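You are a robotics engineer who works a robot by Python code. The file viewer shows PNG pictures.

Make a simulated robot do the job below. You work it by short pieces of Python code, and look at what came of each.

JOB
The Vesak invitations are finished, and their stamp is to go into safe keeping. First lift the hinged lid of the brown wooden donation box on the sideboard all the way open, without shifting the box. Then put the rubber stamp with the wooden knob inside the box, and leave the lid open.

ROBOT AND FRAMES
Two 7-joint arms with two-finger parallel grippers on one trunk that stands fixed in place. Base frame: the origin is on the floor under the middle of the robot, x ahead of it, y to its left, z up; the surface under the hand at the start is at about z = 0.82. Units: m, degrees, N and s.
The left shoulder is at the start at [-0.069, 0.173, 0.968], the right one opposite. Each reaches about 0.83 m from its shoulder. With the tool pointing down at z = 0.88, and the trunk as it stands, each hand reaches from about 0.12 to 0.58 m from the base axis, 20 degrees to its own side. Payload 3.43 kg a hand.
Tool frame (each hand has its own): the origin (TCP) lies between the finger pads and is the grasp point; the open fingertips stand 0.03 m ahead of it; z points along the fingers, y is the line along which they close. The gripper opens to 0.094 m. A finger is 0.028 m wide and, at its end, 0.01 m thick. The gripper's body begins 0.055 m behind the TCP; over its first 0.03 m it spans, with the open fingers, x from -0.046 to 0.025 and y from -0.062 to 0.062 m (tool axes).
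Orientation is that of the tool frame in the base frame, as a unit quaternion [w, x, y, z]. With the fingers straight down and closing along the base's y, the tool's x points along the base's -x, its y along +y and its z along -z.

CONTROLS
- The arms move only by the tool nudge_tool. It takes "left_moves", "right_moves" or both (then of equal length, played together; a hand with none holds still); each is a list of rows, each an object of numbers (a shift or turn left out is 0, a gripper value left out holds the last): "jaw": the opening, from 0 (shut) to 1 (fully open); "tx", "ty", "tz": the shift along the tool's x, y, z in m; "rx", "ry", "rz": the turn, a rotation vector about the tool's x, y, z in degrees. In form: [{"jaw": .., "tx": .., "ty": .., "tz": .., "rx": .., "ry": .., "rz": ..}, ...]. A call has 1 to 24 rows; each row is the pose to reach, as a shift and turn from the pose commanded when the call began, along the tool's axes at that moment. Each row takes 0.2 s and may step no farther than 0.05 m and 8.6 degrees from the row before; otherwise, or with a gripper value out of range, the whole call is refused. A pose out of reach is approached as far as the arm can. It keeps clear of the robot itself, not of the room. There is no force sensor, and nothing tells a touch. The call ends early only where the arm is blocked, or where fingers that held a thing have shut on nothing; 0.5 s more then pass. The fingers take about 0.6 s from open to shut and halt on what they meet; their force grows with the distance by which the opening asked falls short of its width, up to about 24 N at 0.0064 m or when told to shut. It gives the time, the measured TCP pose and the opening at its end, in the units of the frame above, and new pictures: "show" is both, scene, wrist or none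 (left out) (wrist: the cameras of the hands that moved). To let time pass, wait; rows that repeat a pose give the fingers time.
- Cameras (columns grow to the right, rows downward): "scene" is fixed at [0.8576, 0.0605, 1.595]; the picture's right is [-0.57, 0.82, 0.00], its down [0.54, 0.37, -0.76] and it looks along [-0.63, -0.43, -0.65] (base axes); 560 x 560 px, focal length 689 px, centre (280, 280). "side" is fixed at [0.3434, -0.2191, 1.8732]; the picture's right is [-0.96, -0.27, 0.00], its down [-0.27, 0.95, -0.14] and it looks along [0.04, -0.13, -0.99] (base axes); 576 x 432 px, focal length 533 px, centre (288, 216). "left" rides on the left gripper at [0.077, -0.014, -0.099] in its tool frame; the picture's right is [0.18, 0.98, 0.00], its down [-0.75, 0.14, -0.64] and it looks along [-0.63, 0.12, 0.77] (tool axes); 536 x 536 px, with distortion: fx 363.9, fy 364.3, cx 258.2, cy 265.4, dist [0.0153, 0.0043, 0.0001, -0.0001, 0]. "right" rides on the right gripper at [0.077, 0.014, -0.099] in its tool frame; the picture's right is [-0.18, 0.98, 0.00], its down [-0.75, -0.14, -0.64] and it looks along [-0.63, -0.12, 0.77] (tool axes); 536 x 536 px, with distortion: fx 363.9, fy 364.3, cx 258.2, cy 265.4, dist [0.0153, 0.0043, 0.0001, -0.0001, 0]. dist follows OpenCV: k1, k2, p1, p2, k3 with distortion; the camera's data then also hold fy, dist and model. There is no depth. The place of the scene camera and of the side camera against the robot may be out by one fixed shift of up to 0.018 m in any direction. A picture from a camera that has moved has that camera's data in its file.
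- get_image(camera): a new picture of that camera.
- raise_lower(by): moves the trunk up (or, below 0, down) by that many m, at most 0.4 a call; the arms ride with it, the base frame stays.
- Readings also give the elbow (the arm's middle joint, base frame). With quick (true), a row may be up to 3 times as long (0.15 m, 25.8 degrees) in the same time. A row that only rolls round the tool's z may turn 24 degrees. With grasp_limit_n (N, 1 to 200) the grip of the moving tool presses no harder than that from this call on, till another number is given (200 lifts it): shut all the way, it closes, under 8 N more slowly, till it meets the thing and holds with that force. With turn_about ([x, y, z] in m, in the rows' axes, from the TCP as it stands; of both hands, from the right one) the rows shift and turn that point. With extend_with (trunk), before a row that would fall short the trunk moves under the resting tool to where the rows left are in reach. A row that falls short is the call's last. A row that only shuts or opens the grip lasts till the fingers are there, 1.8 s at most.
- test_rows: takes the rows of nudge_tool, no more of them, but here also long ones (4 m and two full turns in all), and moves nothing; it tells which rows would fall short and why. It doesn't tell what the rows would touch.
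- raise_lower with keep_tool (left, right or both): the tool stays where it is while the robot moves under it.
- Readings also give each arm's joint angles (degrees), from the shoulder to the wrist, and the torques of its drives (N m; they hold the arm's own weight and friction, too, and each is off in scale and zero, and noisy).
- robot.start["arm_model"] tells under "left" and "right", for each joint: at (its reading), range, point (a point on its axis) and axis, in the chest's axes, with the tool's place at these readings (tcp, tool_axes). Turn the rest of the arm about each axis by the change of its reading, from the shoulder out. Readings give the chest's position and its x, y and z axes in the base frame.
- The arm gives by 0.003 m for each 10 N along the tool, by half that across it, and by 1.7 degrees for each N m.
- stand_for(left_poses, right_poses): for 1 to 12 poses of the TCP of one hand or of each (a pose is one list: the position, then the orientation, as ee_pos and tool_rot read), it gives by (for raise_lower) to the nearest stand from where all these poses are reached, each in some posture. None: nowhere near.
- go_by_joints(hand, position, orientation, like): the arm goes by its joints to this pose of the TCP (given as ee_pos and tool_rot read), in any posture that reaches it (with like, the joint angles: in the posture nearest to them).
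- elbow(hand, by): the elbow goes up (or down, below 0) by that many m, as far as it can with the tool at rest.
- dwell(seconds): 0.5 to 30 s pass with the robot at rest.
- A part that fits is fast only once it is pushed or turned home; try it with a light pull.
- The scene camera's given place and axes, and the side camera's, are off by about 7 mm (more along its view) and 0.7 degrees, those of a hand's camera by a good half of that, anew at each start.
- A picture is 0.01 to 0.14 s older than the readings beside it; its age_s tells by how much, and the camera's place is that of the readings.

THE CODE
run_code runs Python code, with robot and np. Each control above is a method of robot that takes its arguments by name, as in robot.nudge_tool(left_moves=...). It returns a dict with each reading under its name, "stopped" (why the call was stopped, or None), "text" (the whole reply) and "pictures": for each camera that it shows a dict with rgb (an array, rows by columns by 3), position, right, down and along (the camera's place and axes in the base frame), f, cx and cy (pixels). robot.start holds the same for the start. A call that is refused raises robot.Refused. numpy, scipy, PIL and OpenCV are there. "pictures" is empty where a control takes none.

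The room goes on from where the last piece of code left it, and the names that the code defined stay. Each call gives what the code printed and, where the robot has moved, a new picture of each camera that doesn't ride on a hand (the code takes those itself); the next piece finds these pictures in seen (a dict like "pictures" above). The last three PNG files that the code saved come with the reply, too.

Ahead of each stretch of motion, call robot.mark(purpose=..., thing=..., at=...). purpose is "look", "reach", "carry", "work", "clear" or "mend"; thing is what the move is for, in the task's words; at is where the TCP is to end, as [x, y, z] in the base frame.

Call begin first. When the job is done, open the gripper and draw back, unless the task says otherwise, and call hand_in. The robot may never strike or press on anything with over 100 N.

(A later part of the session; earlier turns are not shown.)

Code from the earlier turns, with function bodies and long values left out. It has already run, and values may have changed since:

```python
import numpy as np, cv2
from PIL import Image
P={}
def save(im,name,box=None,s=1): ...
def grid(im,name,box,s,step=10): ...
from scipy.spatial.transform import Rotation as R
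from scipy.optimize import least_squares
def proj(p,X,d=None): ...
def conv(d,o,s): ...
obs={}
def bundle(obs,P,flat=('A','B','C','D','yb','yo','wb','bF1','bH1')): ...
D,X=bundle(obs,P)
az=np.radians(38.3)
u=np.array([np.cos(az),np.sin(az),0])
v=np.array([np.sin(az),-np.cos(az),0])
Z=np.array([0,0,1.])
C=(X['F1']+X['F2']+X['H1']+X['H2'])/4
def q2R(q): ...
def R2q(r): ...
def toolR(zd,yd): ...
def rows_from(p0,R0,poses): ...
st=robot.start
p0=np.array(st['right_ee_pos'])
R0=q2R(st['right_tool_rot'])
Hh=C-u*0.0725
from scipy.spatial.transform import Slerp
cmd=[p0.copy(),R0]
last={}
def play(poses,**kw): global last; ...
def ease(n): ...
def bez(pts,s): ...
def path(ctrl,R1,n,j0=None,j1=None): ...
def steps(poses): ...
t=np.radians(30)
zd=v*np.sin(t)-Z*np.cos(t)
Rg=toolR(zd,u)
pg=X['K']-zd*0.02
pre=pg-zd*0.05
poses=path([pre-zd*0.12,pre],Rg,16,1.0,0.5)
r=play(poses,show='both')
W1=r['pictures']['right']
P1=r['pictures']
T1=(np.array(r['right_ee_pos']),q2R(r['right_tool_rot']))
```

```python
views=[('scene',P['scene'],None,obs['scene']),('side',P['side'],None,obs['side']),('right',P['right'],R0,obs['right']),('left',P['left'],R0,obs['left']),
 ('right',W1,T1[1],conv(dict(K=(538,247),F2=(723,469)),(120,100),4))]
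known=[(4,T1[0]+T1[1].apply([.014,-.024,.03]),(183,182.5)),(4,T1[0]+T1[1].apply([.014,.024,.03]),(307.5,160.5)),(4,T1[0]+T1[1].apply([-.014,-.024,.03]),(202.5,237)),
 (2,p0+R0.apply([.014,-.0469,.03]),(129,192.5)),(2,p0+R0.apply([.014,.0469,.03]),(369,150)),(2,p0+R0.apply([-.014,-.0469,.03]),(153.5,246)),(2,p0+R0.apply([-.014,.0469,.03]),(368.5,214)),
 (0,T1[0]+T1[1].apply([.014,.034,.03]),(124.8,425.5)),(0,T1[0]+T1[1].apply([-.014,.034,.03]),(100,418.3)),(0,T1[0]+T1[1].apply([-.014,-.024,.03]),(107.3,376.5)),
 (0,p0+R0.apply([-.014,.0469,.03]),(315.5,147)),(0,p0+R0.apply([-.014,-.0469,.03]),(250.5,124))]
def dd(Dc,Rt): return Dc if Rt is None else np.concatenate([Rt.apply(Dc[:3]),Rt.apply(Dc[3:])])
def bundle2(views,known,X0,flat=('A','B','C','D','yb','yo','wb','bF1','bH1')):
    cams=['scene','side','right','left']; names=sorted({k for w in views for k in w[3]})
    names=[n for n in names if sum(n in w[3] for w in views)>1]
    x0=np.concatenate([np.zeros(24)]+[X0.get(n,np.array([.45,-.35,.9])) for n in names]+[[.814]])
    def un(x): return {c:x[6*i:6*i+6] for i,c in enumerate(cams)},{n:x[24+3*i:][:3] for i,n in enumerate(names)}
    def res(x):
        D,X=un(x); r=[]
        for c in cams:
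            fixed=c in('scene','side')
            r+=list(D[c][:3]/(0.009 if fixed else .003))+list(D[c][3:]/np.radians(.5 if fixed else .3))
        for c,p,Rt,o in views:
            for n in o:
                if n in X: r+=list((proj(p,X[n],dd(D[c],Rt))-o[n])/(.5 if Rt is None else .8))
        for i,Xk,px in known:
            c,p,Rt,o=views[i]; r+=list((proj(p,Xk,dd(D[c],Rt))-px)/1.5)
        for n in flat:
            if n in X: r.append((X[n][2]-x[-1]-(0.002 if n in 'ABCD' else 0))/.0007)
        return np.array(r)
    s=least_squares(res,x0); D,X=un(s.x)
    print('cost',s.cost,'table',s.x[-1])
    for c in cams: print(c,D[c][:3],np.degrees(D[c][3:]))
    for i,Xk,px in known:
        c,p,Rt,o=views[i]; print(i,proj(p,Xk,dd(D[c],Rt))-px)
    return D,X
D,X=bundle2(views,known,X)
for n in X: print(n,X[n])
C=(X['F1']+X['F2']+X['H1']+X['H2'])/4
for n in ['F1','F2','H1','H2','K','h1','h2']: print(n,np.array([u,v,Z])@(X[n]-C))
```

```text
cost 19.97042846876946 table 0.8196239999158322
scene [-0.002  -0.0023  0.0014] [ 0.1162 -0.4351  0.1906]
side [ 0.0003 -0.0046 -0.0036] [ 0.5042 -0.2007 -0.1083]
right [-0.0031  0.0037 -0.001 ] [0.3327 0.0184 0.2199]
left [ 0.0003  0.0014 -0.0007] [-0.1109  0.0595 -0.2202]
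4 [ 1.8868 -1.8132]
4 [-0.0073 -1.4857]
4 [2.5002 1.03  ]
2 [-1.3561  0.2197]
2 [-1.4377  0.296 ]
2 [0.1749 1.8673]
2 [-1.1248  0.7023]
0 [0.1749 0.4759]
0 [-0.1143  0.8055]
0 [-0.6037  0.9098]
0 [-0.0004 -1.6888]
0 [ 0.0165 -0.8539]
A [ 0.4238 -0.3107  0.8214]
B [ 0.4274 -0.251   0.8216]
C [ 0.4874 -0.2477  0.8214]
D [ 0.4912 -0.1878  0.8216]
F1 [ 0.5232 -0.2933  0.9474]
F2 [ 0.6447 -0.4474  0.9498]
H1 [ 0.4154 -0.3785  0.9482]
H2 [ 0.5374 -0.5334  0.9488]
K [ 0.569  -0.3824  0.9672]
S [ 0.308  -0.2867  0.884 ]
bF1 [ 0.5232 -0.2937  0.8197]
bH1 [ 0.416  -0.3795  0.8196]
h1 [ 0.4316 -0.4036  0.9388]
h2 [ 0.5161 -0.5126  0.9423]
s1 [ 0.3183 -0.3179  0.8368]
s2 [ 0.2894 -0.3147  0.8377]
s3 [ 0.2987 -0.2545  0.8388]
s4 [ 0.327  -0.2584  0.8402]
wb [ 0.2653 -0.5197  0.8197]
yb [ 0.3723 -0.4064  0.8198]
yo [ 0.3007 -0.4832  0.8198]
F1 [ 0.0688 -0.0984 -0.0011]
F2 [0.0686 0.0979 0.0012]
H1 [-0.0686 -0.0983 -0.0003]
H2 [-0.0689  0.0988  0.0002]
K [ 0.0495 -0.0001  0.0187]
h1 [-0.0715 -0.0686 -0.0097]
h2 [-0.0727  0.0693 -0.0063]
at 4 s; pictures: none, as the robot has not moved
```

```python
pg=X['K']-Rg.apply([0.002,0,0.020])
poses=path([pg],Rg,6)
robot.mark(purpose='reach',thing='knob of the donation box lid',at=[float(x) for x in pg])
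r=play(poses,show='both')
W2=r['pictures']['right']; P2=r['pictures']
T2=(np.array(r['right_ee_pos']),q2R(r['right_tool_rot']))
grid(W2['rgb'],'a.png',(120,100,380,330),4)
grid(P2['scene']['rgb'],'b.png',(50,350,200,480),6)
print(proj(W2,X['K'],dd(D['right'],T2[1])))
```

```text
time: 5.2
left_ee_pos: [0.293, -0.0506, 1.1716]
left_tool_rot: [0.0, 0.001, 1.0, 0.0]
left_width: 0.0939
left_joint angles: [-55.5, 28.0, -6.9, 51.7, -18.0, 108.6, 42.8]
left_joint torques: [-4.27, -10.66, 1.9, -5.3, 0.01, 0.09, -0.01]
left_elbow: [0.0853, 0.1273, 1.2533]
right_ee_pos: [0.5648, -0.3757, 0.986]
right_tool_rot: [0.233, 0.421, 0.87, -0.112]
right_width: 0.0481
right_joint angles: [5.6, 43.3, 11.7, 34.3, -51.1, 73.3, 51.1]
right_joint torques: [-5.6, -17.76, 1.79, -5.88, -0.36, -0.41, -0.04]
right_elbow: [0.2048, -0.26, 1.1163]
right joints allow a turn about the tool's z of: [120.0, -220.0]
trunk travel left (down, up): [-0.247, 0.089]
chest position: [-0.0986, 0.0002, 0.9733]
chest axes: [[0.9863, 0.0, -0.165], [0.0, 1.0, 0.0], [0.165, 0.0, 0.9863]]
err [0.0009 0.0002 0.0005] [ 0.0859 -0.0274  0.0746]
[250.3531 213.6391]
at 5 s; pictures: scene, side, a.png, b.png
```

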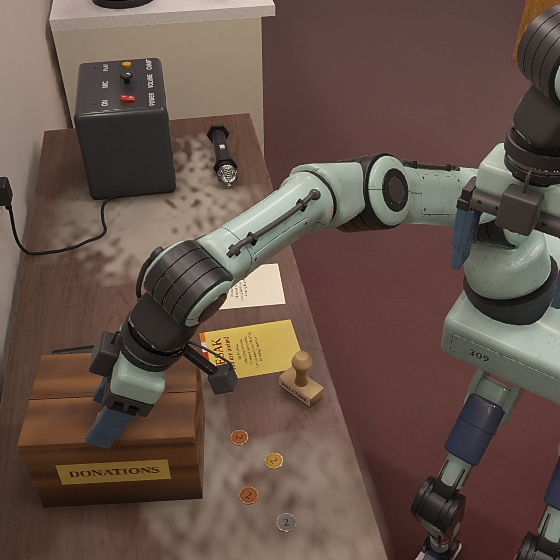

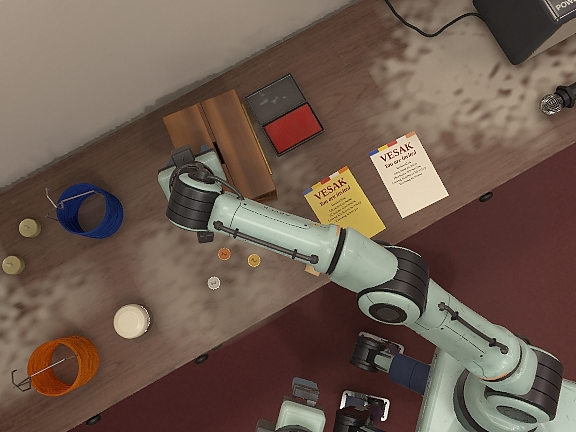

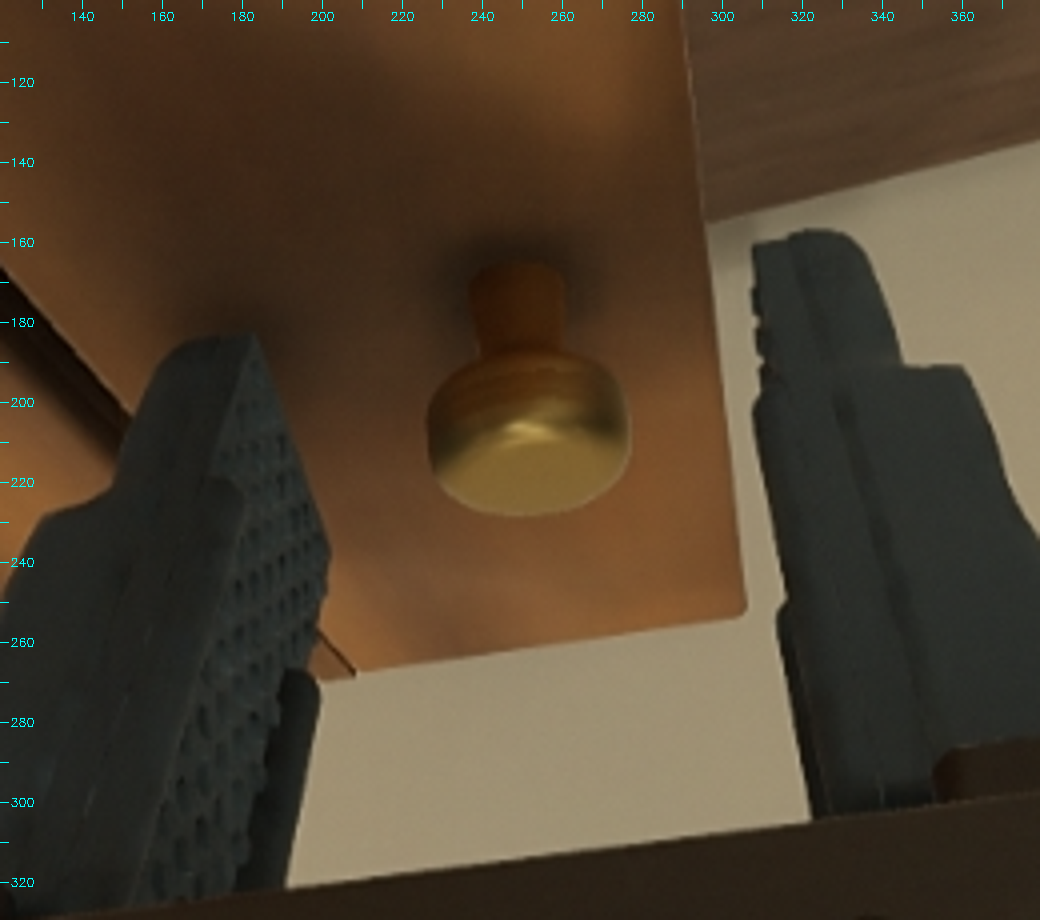

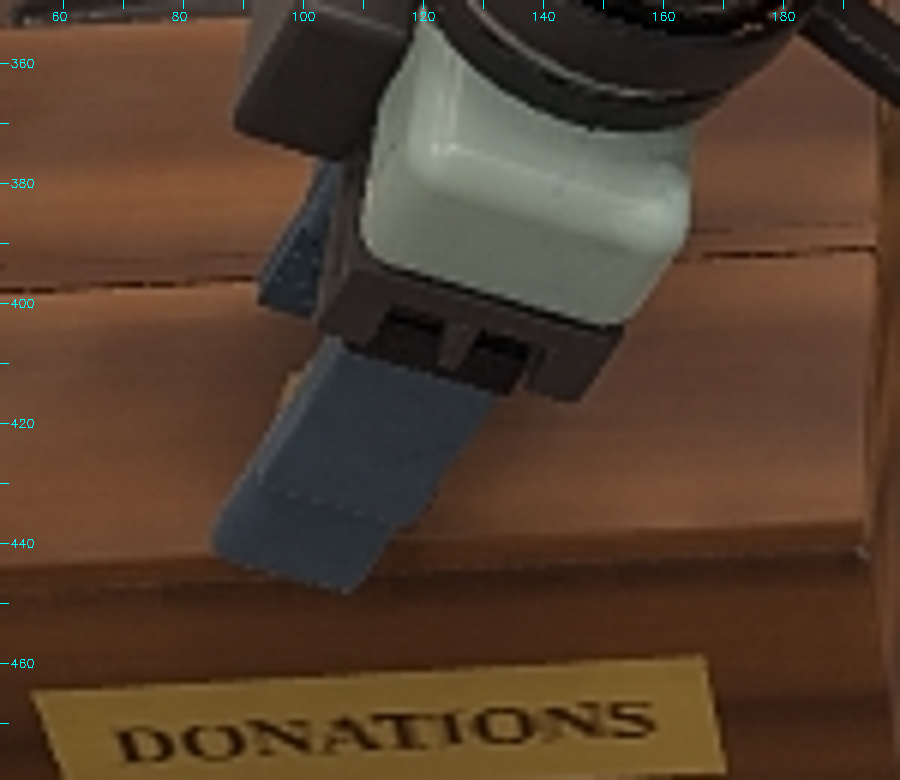

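```python
views.append(('right',W2,T2[1],conv(dict(K=(529,433),F2=(747,616)),(120,100),4)))
D2,X2=bundle2(views,known,X)
print(X2['K'],T2[1].inv().apply(X2['K']-T2[0]))
C2=(X2['F1']+X2['F2']+X2['H1']+X2['H2'])/4; print(C,C2)
for n in ['F1','F2','H1','H2','K','h1','h2']: print(n,np.array([u,v,Z])@(X2[n]-C2))
for c,p,Rt,o in views:
    if 'K' in o: print(c,proj(p,X2['K'],dd(D2[c],Rt))-o['K'],(X2['K']-p['position']-dd(D2[c],Rt)[:3])@p['along'])
print(T1[1].inv().apply(W1['position']-T1[0]),T2[1].inv().apply(W2['position']-T2[0]))
```

```text
cost 30.51869360063793 table 0.8169425377986076
scene [-0.0001 -0.0013  0.0038] [ 0.1858 -0.4661  0.1743]
side [ 0.0006 -0.0045 -0.0006] [ 0.5284 -0.1568 -0.1374]
right [-0.0033  0.0037 -0.0019] [0.3176 0.2181 0.2764]
left [ 0.0008  0.002  -0.0003] [-0.1702  0.1032 -0.2017]
4 [ 2.4241 -1.8184]
4 [-0.1091 -1.5114]
4 [2.9225 0.8874]
2 [-0.5258  0.2181]
2 [-1.8603  0.2547]
2 [0.8078 1.7406]
2 [-1.3767  0.4869]
0 [ 0.6246 -0.6342]
0 [ 0.4561 -0.2812]
0 [-0.1184  0.0182]
0 [-0.291  -1.6122]
0 [-0.0415 -0.7766]
[ 0.5698 -0.3832  0.965 ] [ 0.0027 -0.0007  0.0227]
[ 0.5302 -0.4131  0.9486] [ 0.5307 -0.4137  0.9468]
F1 [ 0.0691 -0.0989 -0.0012]
F2 [0.0691 0.0984 0.0015]
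H1 [-0.0688 -0.0989 -0.0003]
H2 [-0.0693  0.0993 -0.    ]
K [0.0496 0.0003 0.0182]
h1 [-0.0718 -0.0691 -0.0098]
h2 [-0.0731  0.0697 -0.0068]
scene [-0.1214  0.5588] 0.782866937130742
side [ 0.3352 -0.0872] 0.9283262084672516
right [ 0.6078 -1.9708] 0.17773628515386075
right [-0.6915  1.8764] 0.14320286709578928
[ 0.0768  0.0138 -0.0992] [ 0.079   0.0133 -0.0994]
at 5 s; pictures: none, as the robot has not moved
```

```python
Kk=(X['K']+X2['K'])/2
Hh=Kk-u*0.1212-Z*0.0265
pg2=pg+zd*0.002
robot.mark(purpose='reach',thing='knob of the donation box lid',at=[float(x) for x in pg2])
r=play([(pg2,Rg,0.4),(pg2,Rg,0.0)],grasp_limit_n=8,show='wrist')
W3=r['pictures']['right']
def arc(a,off=np.zeros(3)):
    Q=R.from_rotvec(v*np.radians(a)); return Hh+Q.apply(pg2+off-Hh),Q*Rg
if 0.015<r['right_width']<0.023:
    poses=[(*arc(85*s),None) for s in ease(20)]
    print(steps(poses),robot.test_rows(right_moves=rows_from(*cmd,poses))['text'])
    robot.mark(purpose='work',thing='hinged lid of the donation box',at=[float(x) for x in poses[-1][0]])
    r=play(poses,show='both')
    P4=r['pictures']
    save(np.hstack([W3['rgb'],P4['right']['rgb']]),'a.png',None,1.5)
    save(P4['scene']['rgb'],'b.png',(0,200,350,560),3)
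    save(P4['side']['rgb'],'c.png',(140,60,380,310),4)
else: save(W3['rgb'],'a.png')
```

```text
time: 7.6
left_ee_pos: [0.2929, -0.0507, 1.1717]
left_tool_rot: [0.0, 0.001, 1.0, 0.0]
left_width: 0.0939
left_joint angles: [-55.5, 28.0, -6.9, 51.7, -18.0, 108.6, 42.8]
left_joint torques: [-4.37, -10.75, 1.92, -5.25, 0.0, 0.08, 0.02]
left_elbow: [0.0853, 0.1273, 1.2533]
right_ee_pos: [0.5658, -0.3765, 0.9848]
right_tool_rot: [0.234, 0.42, 0.87, -0.112]
right_width: 0.0197
right_joint angles: [5.6, 43.9, 11.7, 33.3, -51.0, 73.4, 50.8]
right_joint torques: [-5.61, -18.06, 1.8, -5.76, -0.41, -0.31, -0.02]
right_elbow: [0.2096, -0.261, 1.1154]
right joints allow a turn about the tool's z of: [120.0, -220.0]
trunk travel left (down, up): [-0.247, 0.089]
chest position: [-0.0986, 0.0002, 0.9733]
chest axes: [[0.9863, 0.0, -0.1649], [0.0, 1.0, 0.0], [0.1649, 0.0, 0.9863]]
err [0.0013 0.0002 0.001 ] [ 0.011  -0.114   0.1871]
(np.float64(0.014289983383261895), np.float64(6.353750000000013)) every row is in reach
time: 11.9
left_ee_pos: [0.2926, -0.0504, 1.1718]
left_tool_rot: [0.0, 0.001, 1.0, 0.0]
left_width: 0.0939
left_joint angles: [-55.5, 28.0, -6.9, 51.7, -18.0, 108.6, 42.8]
left_joint torques: [-4.47, -10.83, 1.93, -4.95, -0.04, 0.05, -0.02]
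left_elbow: [0.0853, 0.1273, 1.2533]
right_ee_pos: [0.443, -0.4722, 1.0669]
right_tool_rot: [0.457, 0.464, 0.566, 0.505]
right_width: 0.0197
right_joint angles: [100.7, 47.8, 101.1, 96.6, 32.0, 8.3, -12.3]
right_joint torques: [0.46, -10.73, 6.82, -3.23, 0.08, -0.15, -0.09]
right_elbow: [-0.0553, -0.4722, 1.0971]
right joints allow a turn about the tool's z of: [220.0, -250.0]
trunk travel left (down, up): [-0.247, 0.089]
chest position: [-0.0989, 0.0004, 0.9734]
chest axes: [[0.9864, 0.0, -0.1645], [0.0, 1.0, -0.0002], [0.1645, 0.0002, 0.9864]]
err [-0.0002  0.0003  0.0028] [-0.2597 -0.2511  0.3283]
Traceback (most recent call last):
  File "code10", line 18, in <module>
    save(P4['side']['rgb'],'c.png',(140,60,380,310),4)
         ~~^^^^^^^^
KeyError: 'side'
at 12 s; pictures: scene, side, a.png, b.png
```

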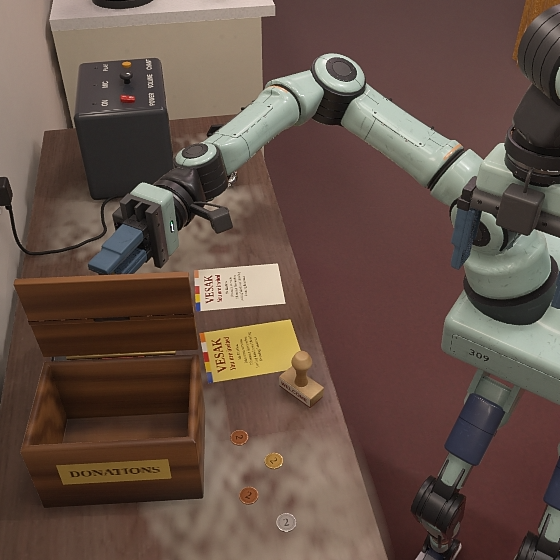

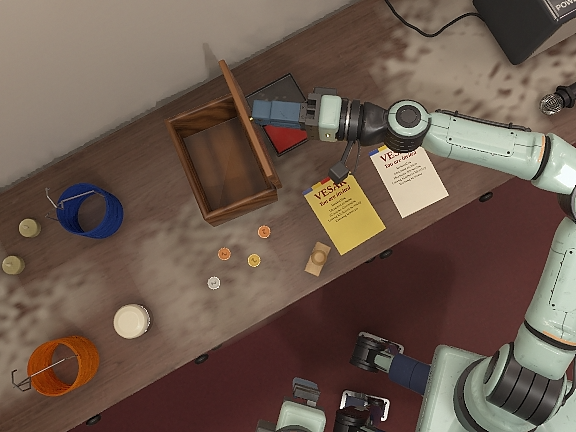

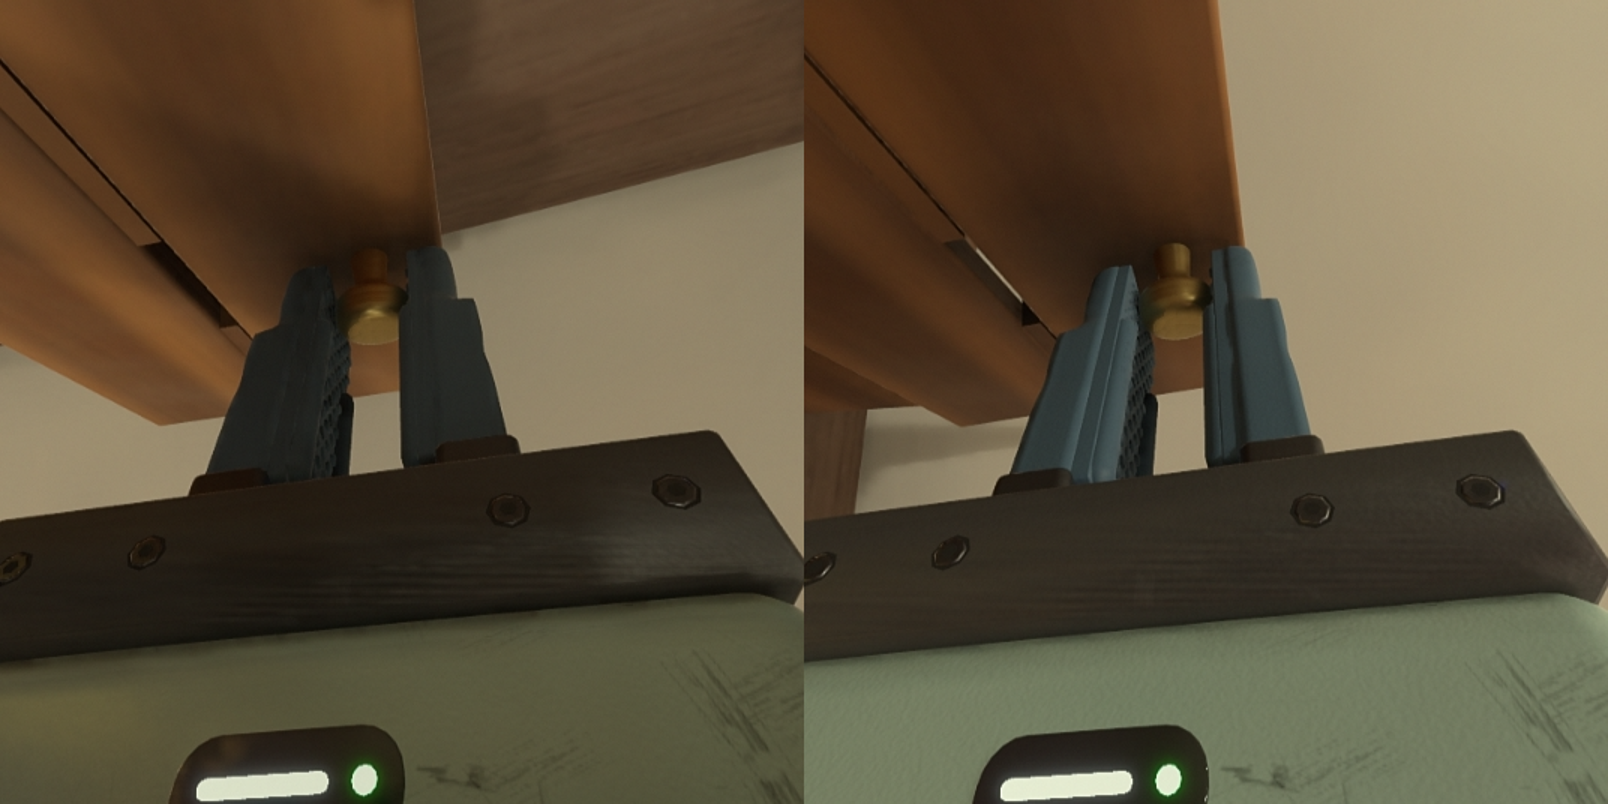

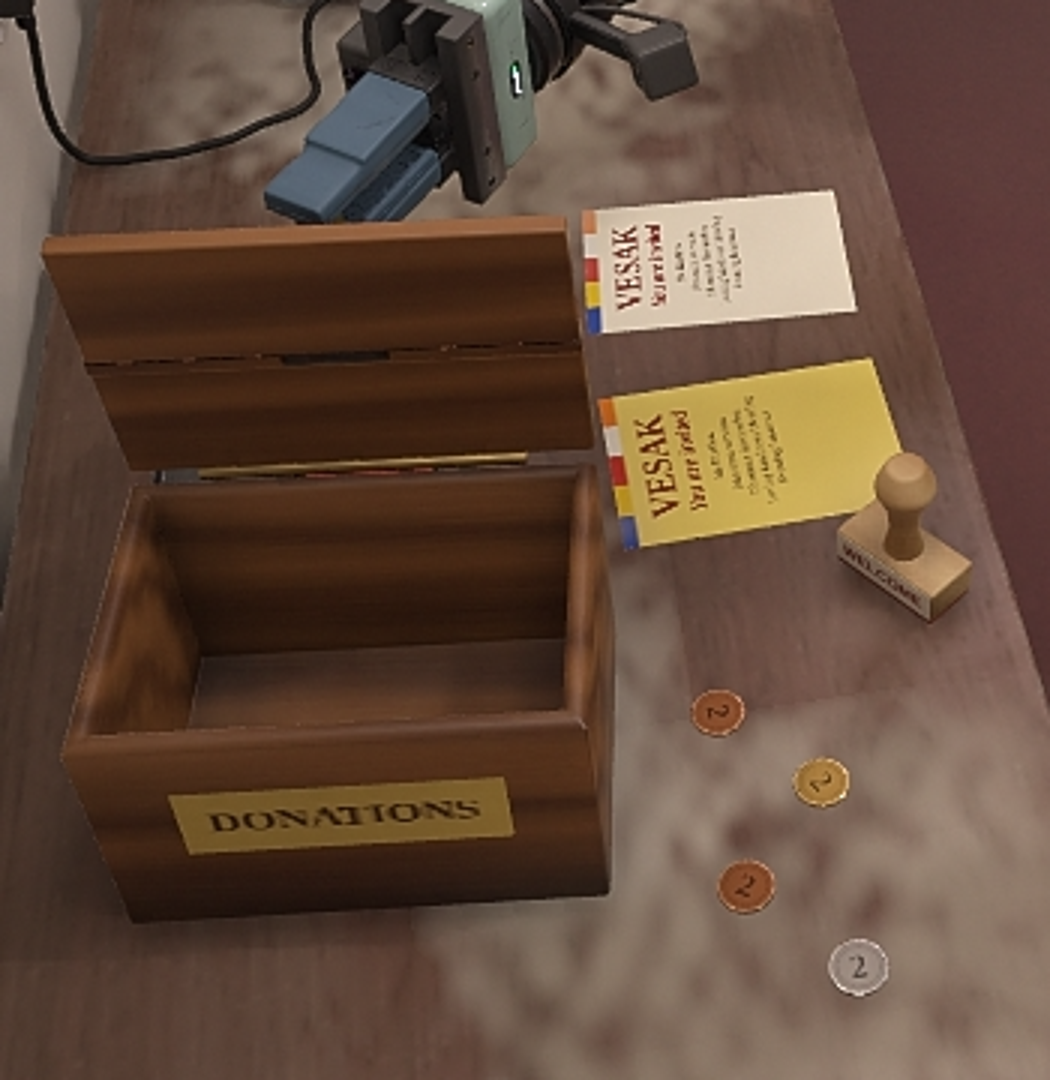

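```python
Dm={c:(D[c]+D2[c])/2 for c in D}; Xm={n:(X[n]+X2[n])/2 for n in X}; Cm=(C+C2)/2; zt=0.8183
def boxpt(a,b,z): p=Cm+a*u+b*v; p[2]=z; return p
def lidpts(a,hinge=None):
    hinge=Hh if hinge is None else hinge
    Q=R.from_rotvec(v*np.radians(a))
    return [hinge+Q.apply(Cm+x*u+y*v-hinge) for x,y in[(-.069,-.0987),(.069,-.0987),(.069,.0987),(-.069,.0987)]]
def overlay(pic,c,box,s,polys,name):
    I=np.array(Image.fromarray(pic['rgb']).crop(box).resize((int((box[2]-box[0])*s),int((box[3]-box[1])*s)),Image.BICUBIC)).copy()
    for pts,col in polys:
        q=(proj(pic,np.array(pts),Dm[c])+.5-box[:2])*s
        for a in np.atleast_2d(q): cv2.circle(I,tuple(int(round(k)) for k in a),3,col,1)
    Image.fromarray(I).save(name)
rect=lambda a,b,z:[boxpt(x,y,z) for x,y in[(-a,-b),(a,-b),(a,b),(-a,b)]]
def look(a):
    S={c:robot.get_image(camera=c)['pictures'][c] for c in('scene','side','right')}
    pol=[(lidpts(a),(0,255,0)),(rect(.069,.0987,zt),(0,255,255)),(rect(.069,.0987,0.9385),(255,255,0))]
    overlay(S['scene'],'scene',(0,240,260,520),4,pol,'a.png'); overlay(S['side'],'side',(150,45,320,235),6,pol,'b.png')
    return S
S4=look(85)
save(np.hstack([P['side']['rgb'][170:235,195:290],S4['side']['rgb'][170:235,195:290]]),'c.png',None,7)
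```

```text
at 12 s; pictures: a.png, b.png, c.png
```

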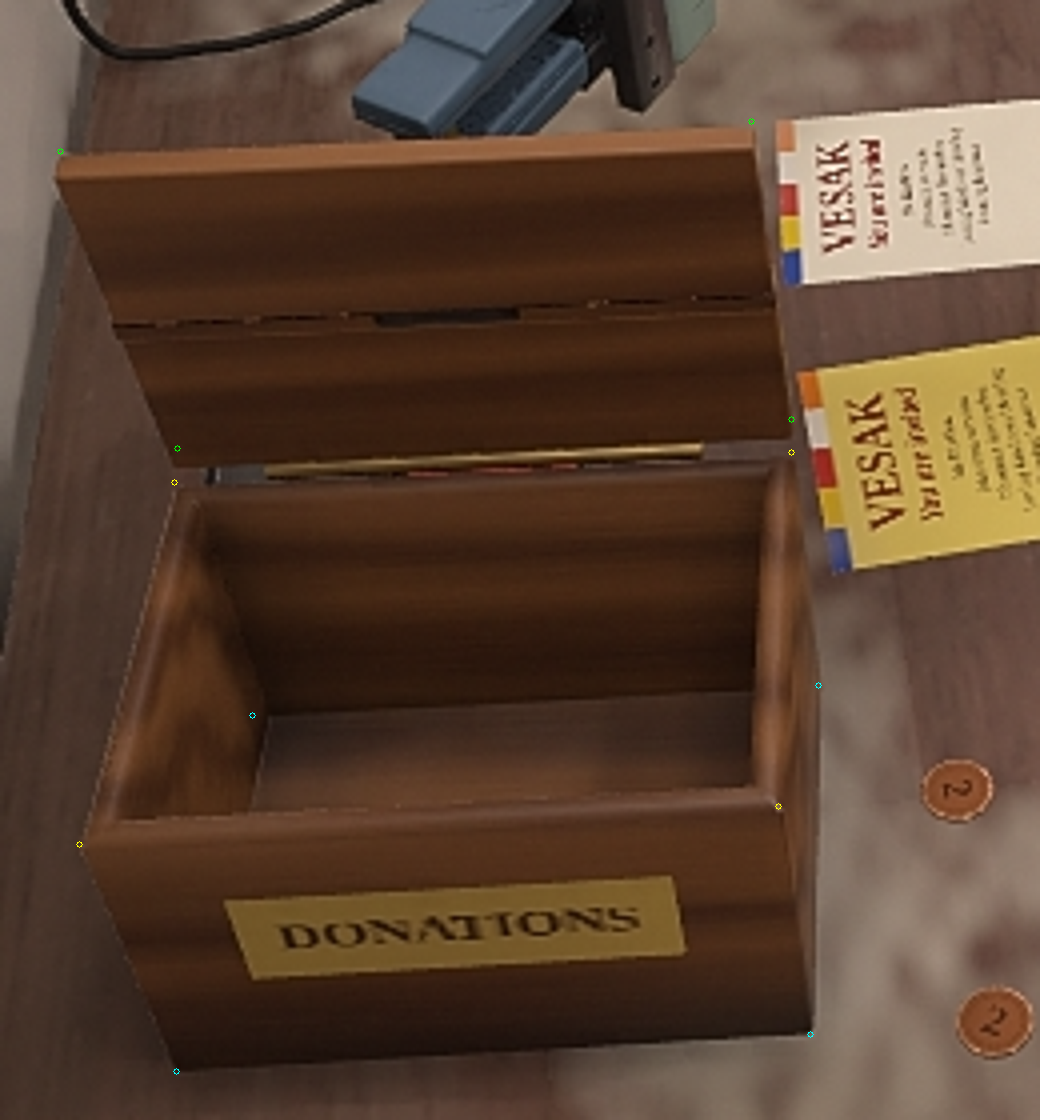

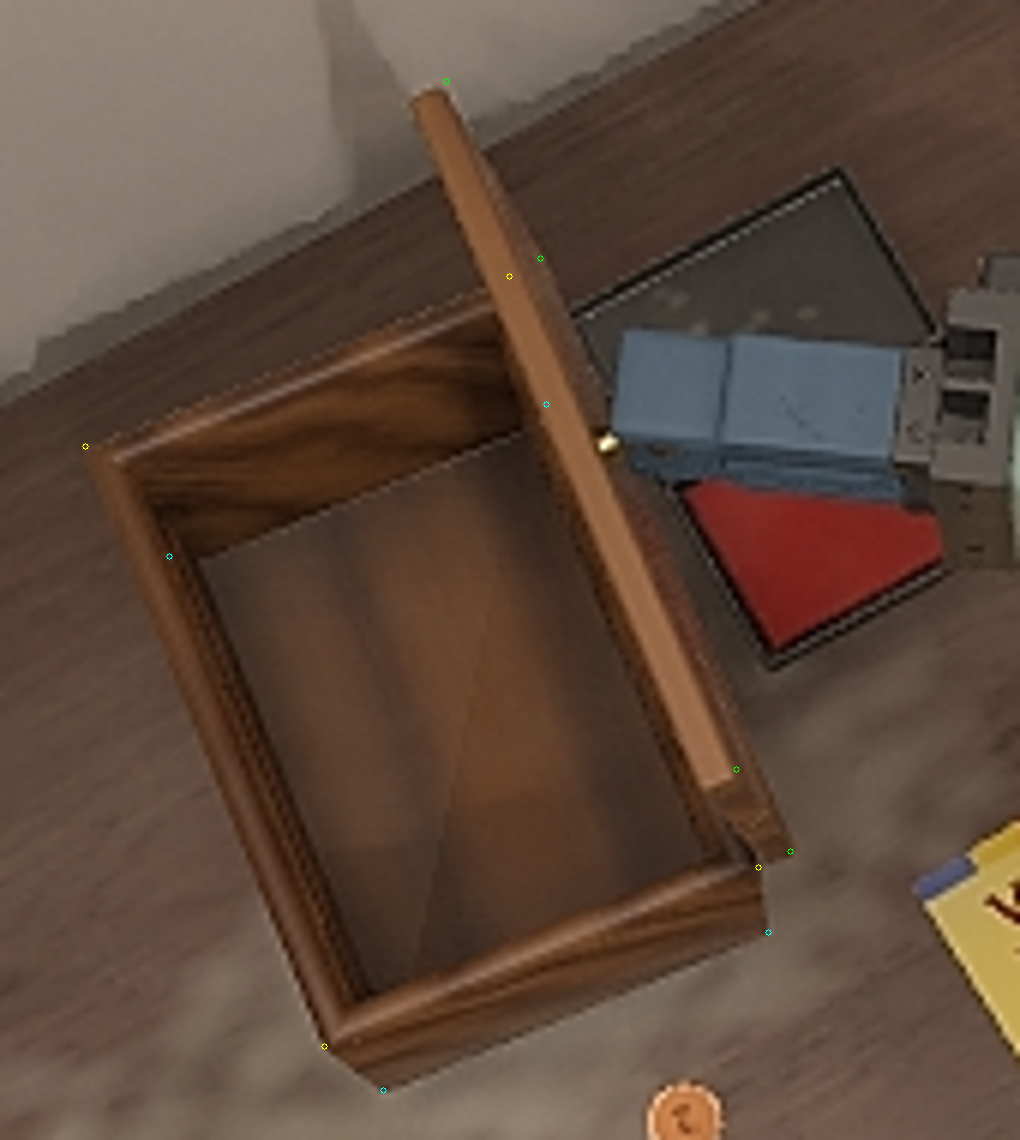

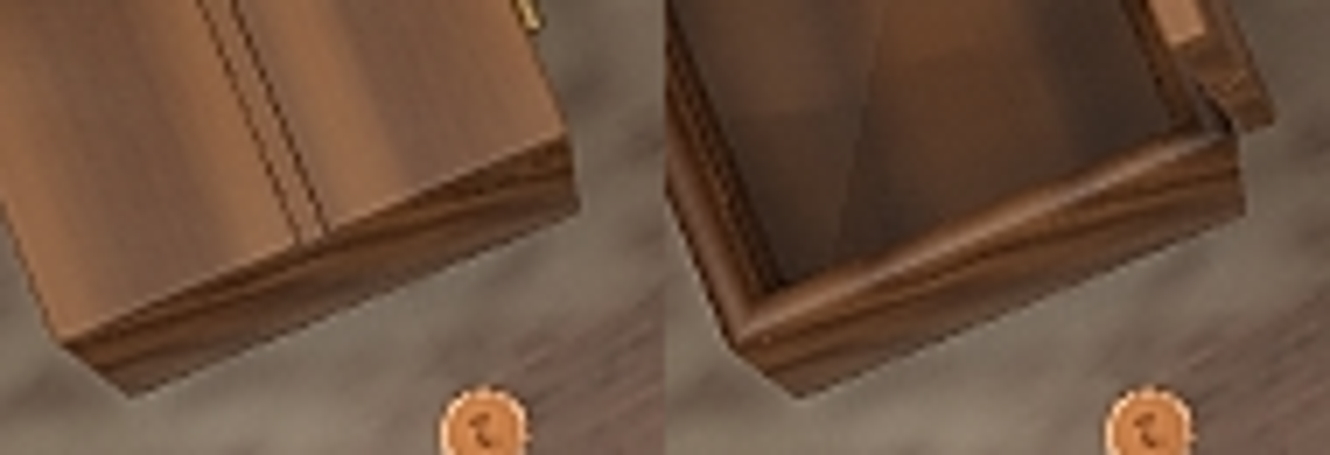

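```python
poses=[(arc(85+14*s)[0]-Z*0.001*s,arc(85+14*s)[1],None) for s in ease(5)]
poses.append((poses[-1][0],poses[-1][1],0.32))
robot.mark(purpose='work',thing='hinged lid of the donation box',at=[float(x) for x in poses[-1][0]])
r=play(poses)
S5=look(98)
save(np.hstack([P4['right']['rgb'],S5['right']['rgb']]),'c.png',None,1.5)
```

```text
time: 13.5
left_ee_pos: [0.2928, -0.0506, 1.1717]
left_tool_rot: [0.0, 0.001, 1.0, 0.0]
left_width: 0.0939
left_joint angles: [-55.5, 28.0, -6.9, 51.7, -18.0, 108.6, 42.8]
left_joint torques: [-4.35, -10.67, 1.89, -5.07, -0.01, 0.07, -0.01]
left_elbow: [0.0853, 0.1273, 1.2533]
right_ee_pos: [0.4208, -0.4911, 1.0525]
right_tool_rot: [0.472, 0.452, 0.479, 0.586]
right_width: 0.0295
right_joint angles: [99.2, 67.5, 108.6, 100.0, 28.9, 5.9, -18.6]
right_joint torques: [-0.35, -13.75, 8.88, -0.99, 0.27, 0.59, 0.02]
right_elbow: [-0.0778, -0.4991, 0.9945]
right joints allow a turn about the tool's z of: [230.0, -250.0]
trunk travel left (down, up): [-0.247, 0.089]
chest position: [-0.0987, 0.0003, 0.9734]
chest axes: [[0.9863, 0.0, -0.1648], [0.0, 1.0, -0.0001], [0.1648, 0.0001, 0.9863]]
err [ 0.0005 -0.0005  0.0012] [-0.0626  0.1683 -0.1859]
at 13 s; pictures: scene, side, a.png, b.png, c.png
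```

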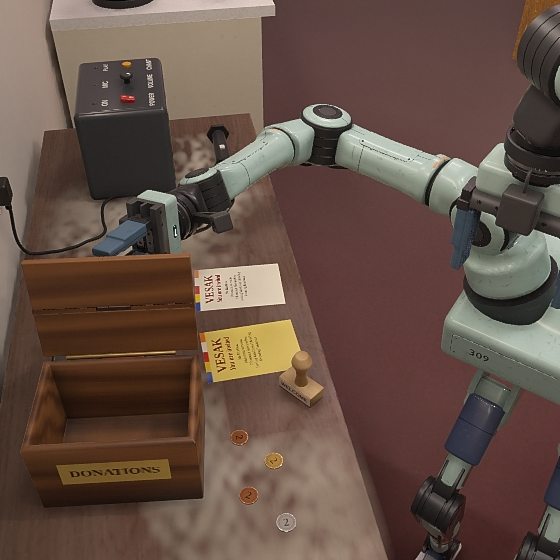

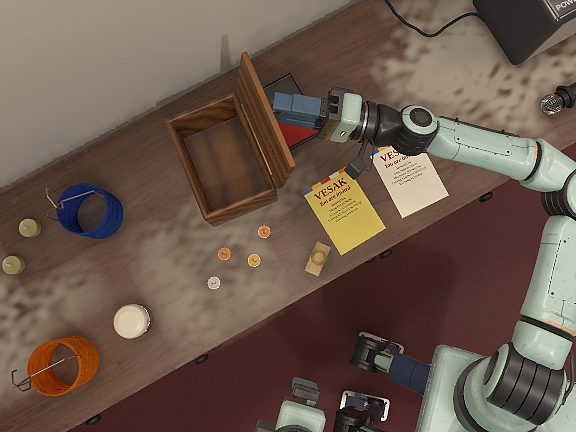

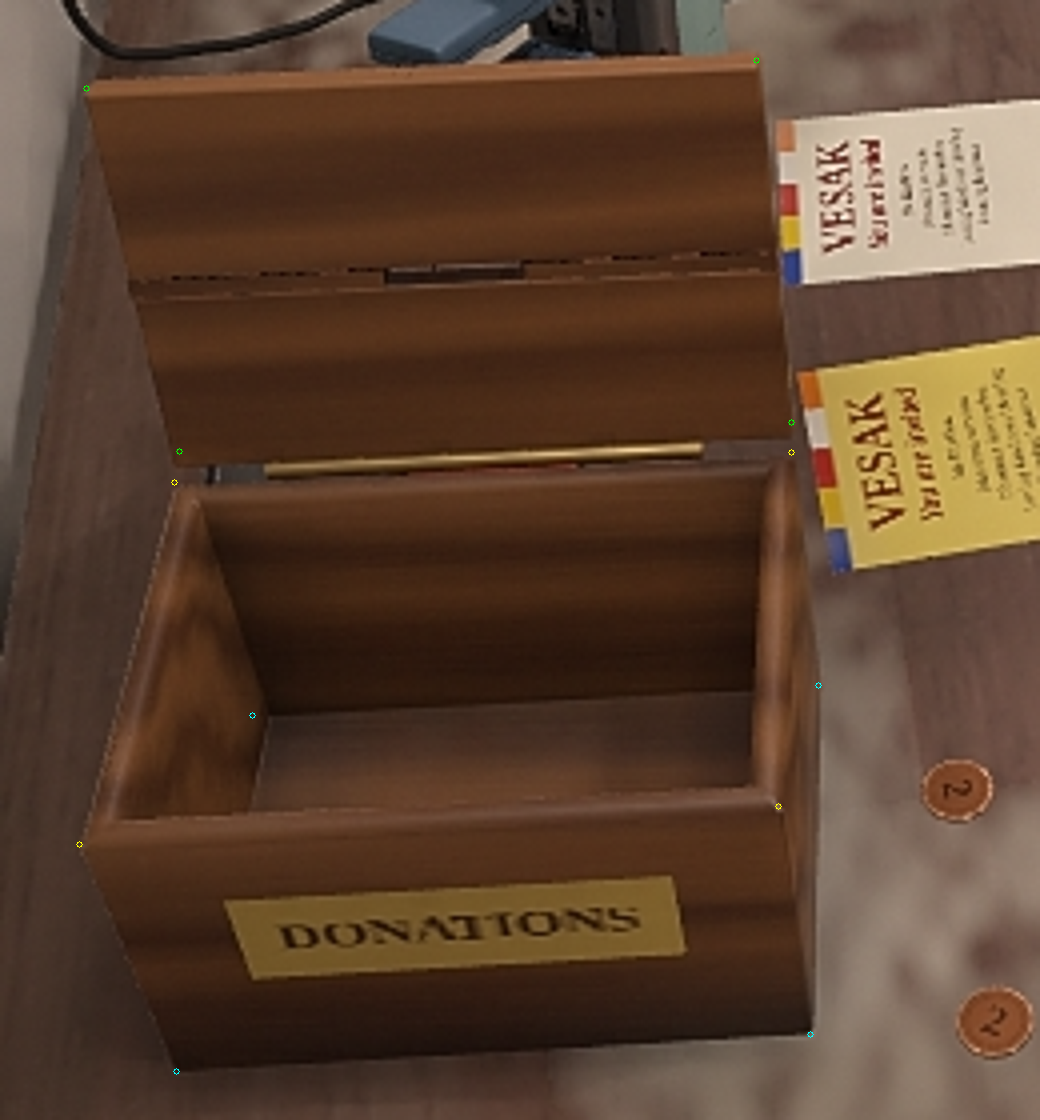

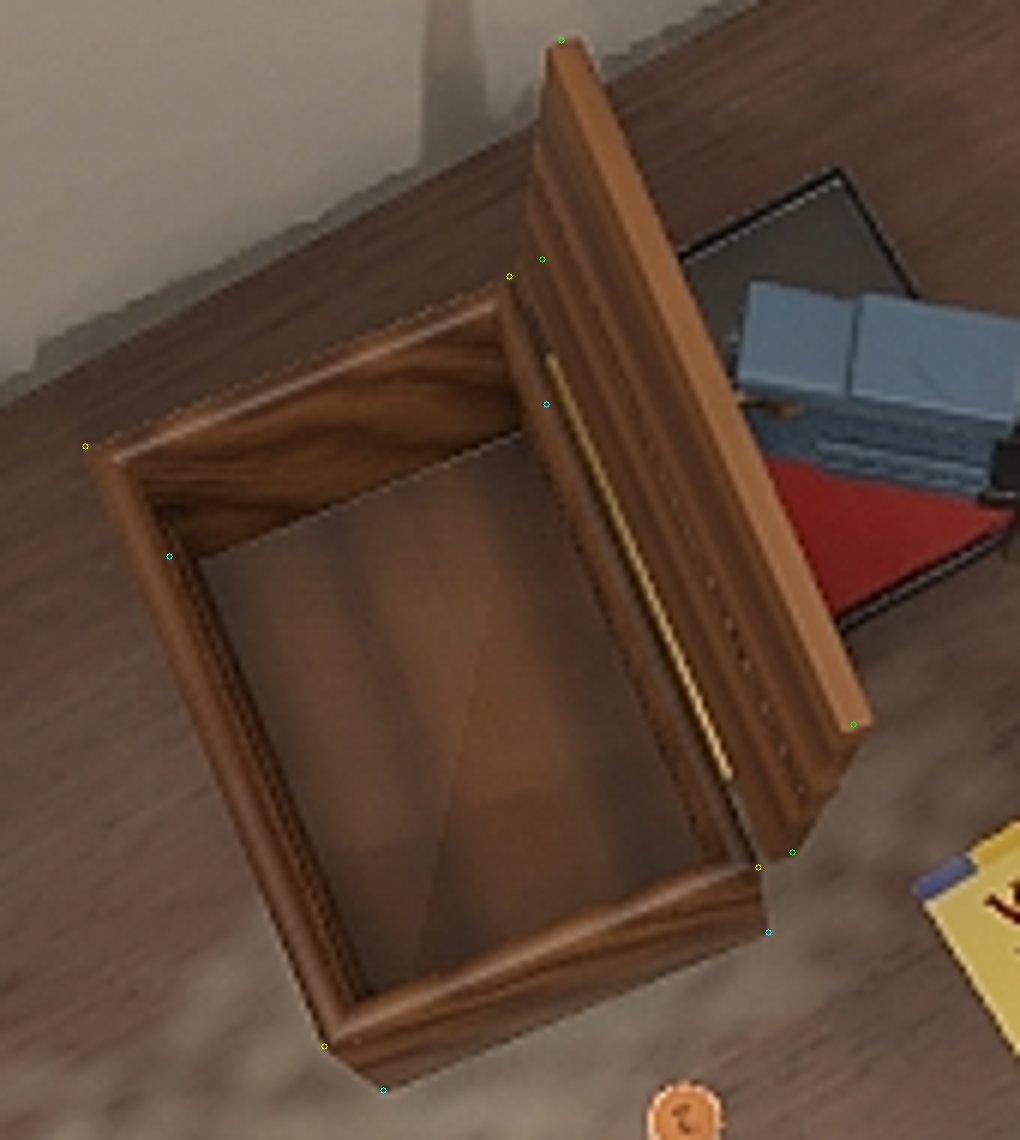

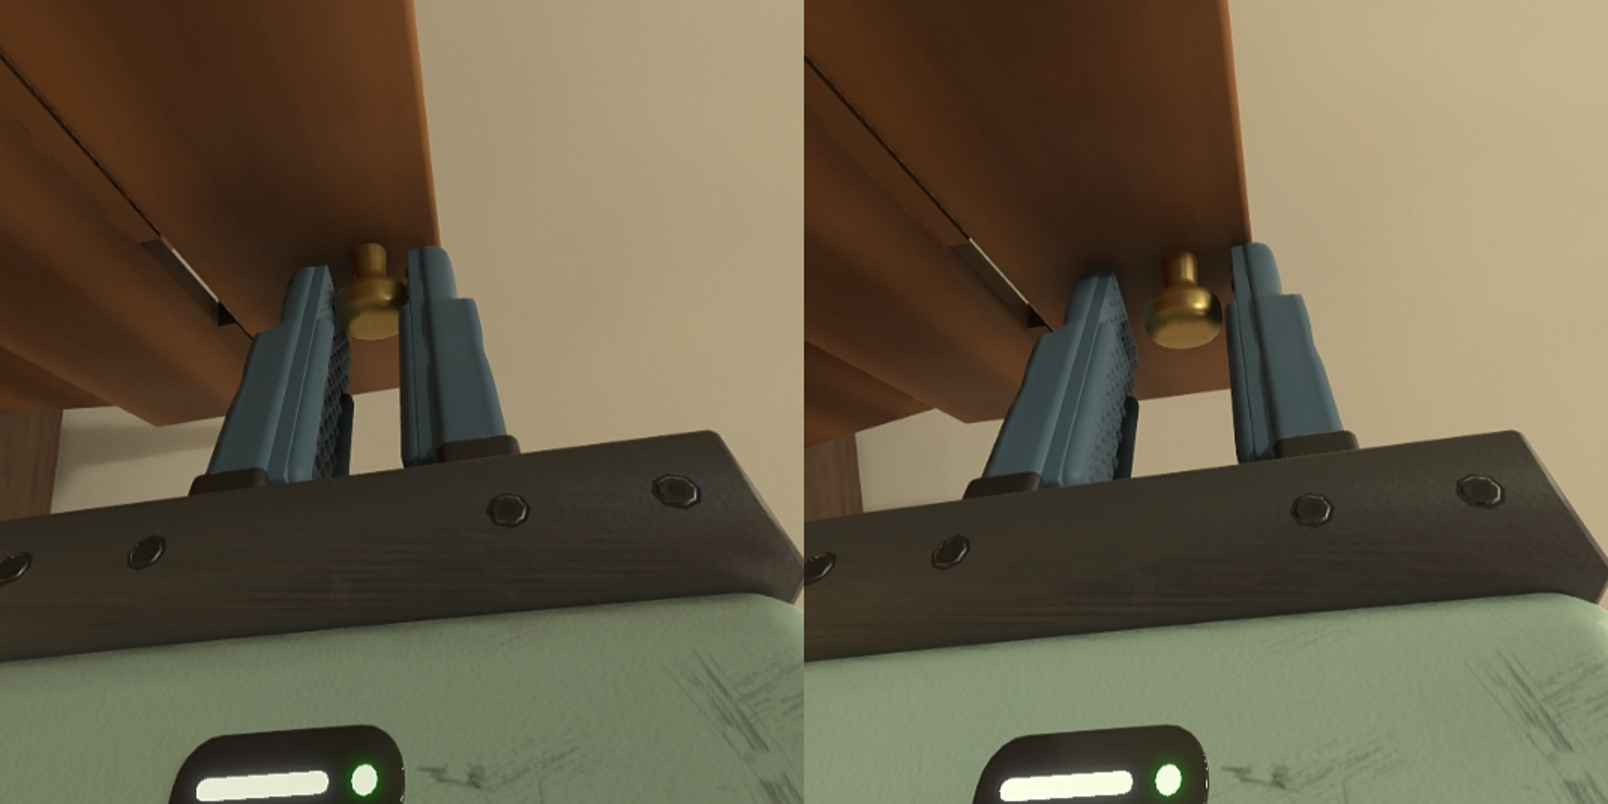

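```python
kn=lambda a: Hh+R.from_rotvec(v*np.radians(a)).apply(Kk-Hh)
pA=cmd[0].copy(); RA=cmd[1]
poses=[(pA+kn(100+26*s)-kn(100),RA,None) for s in ease(10)]
print(steps(poses),robot.test_rows(right_moves=rows_from(*cmd,poses))['text'])
robot.mark(purpose='work',thing='hinged lid of the donation box',at=[float(x) for x in poses[-1][0]])
r=play(poses)
S6=look(110)
save(np.hstack([S5['right']['rgb'],S6['right']['rgb']]),'c.png',None,1.5)
```

```text
(np.float64(0.008330555488982695), np.float64(0.0)) every row is in reach
time: 16.1
left_ee_pos: [0.2904, -0.0493, 1.1711]
left_tool_rot: [0.001, 0.001, 1.0, 0.0]
left_width: 0.0939
left_joint angles: [-55.5, 28.0, -6.9, 51.8, -18.0, 108.5, 42.8]
left_joint torques: [-4.36, -10.38, 1.98, -5.29, -0.02, 0.12, -0.01]
left_elbow: [0.0853, 0.1273, 1.2533]
right_ee_pos: [0.3822, -0.5206, 1.028]
right_tool_rot: [0.478, 0.446, 0.468, 0.594]
right_width: 0.0379
right_joint angles: [104.5, 72.4, 108.3, 100.5, 27.3, 12.1, -20.1]
right_joint torques: [-0.93, -10.3, -1.78, 2.78, -0.83, -0.33, -0.27]
right_elbow: [-0.1103, -0.4924, 0.9723]
right joints allow a turn about the tool's z of: [230.0, -240.0]
trunk travel left (down, up): [-0.247, 0.089]
chest position: [-0.0988, 0.0008, 0.9734]
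chest axes: [[0.9865, -0.0001, -0.1637], [0.0, 1.0, -0.0005], [0.1637, 0.0005, 0.9865]]
err [-0.0024 -0.0018  0.009 ] [ 0.4833 -1.5731 -0.3967]
at 16 s; pictures: scene, side, a.png, b.png, c.png
```

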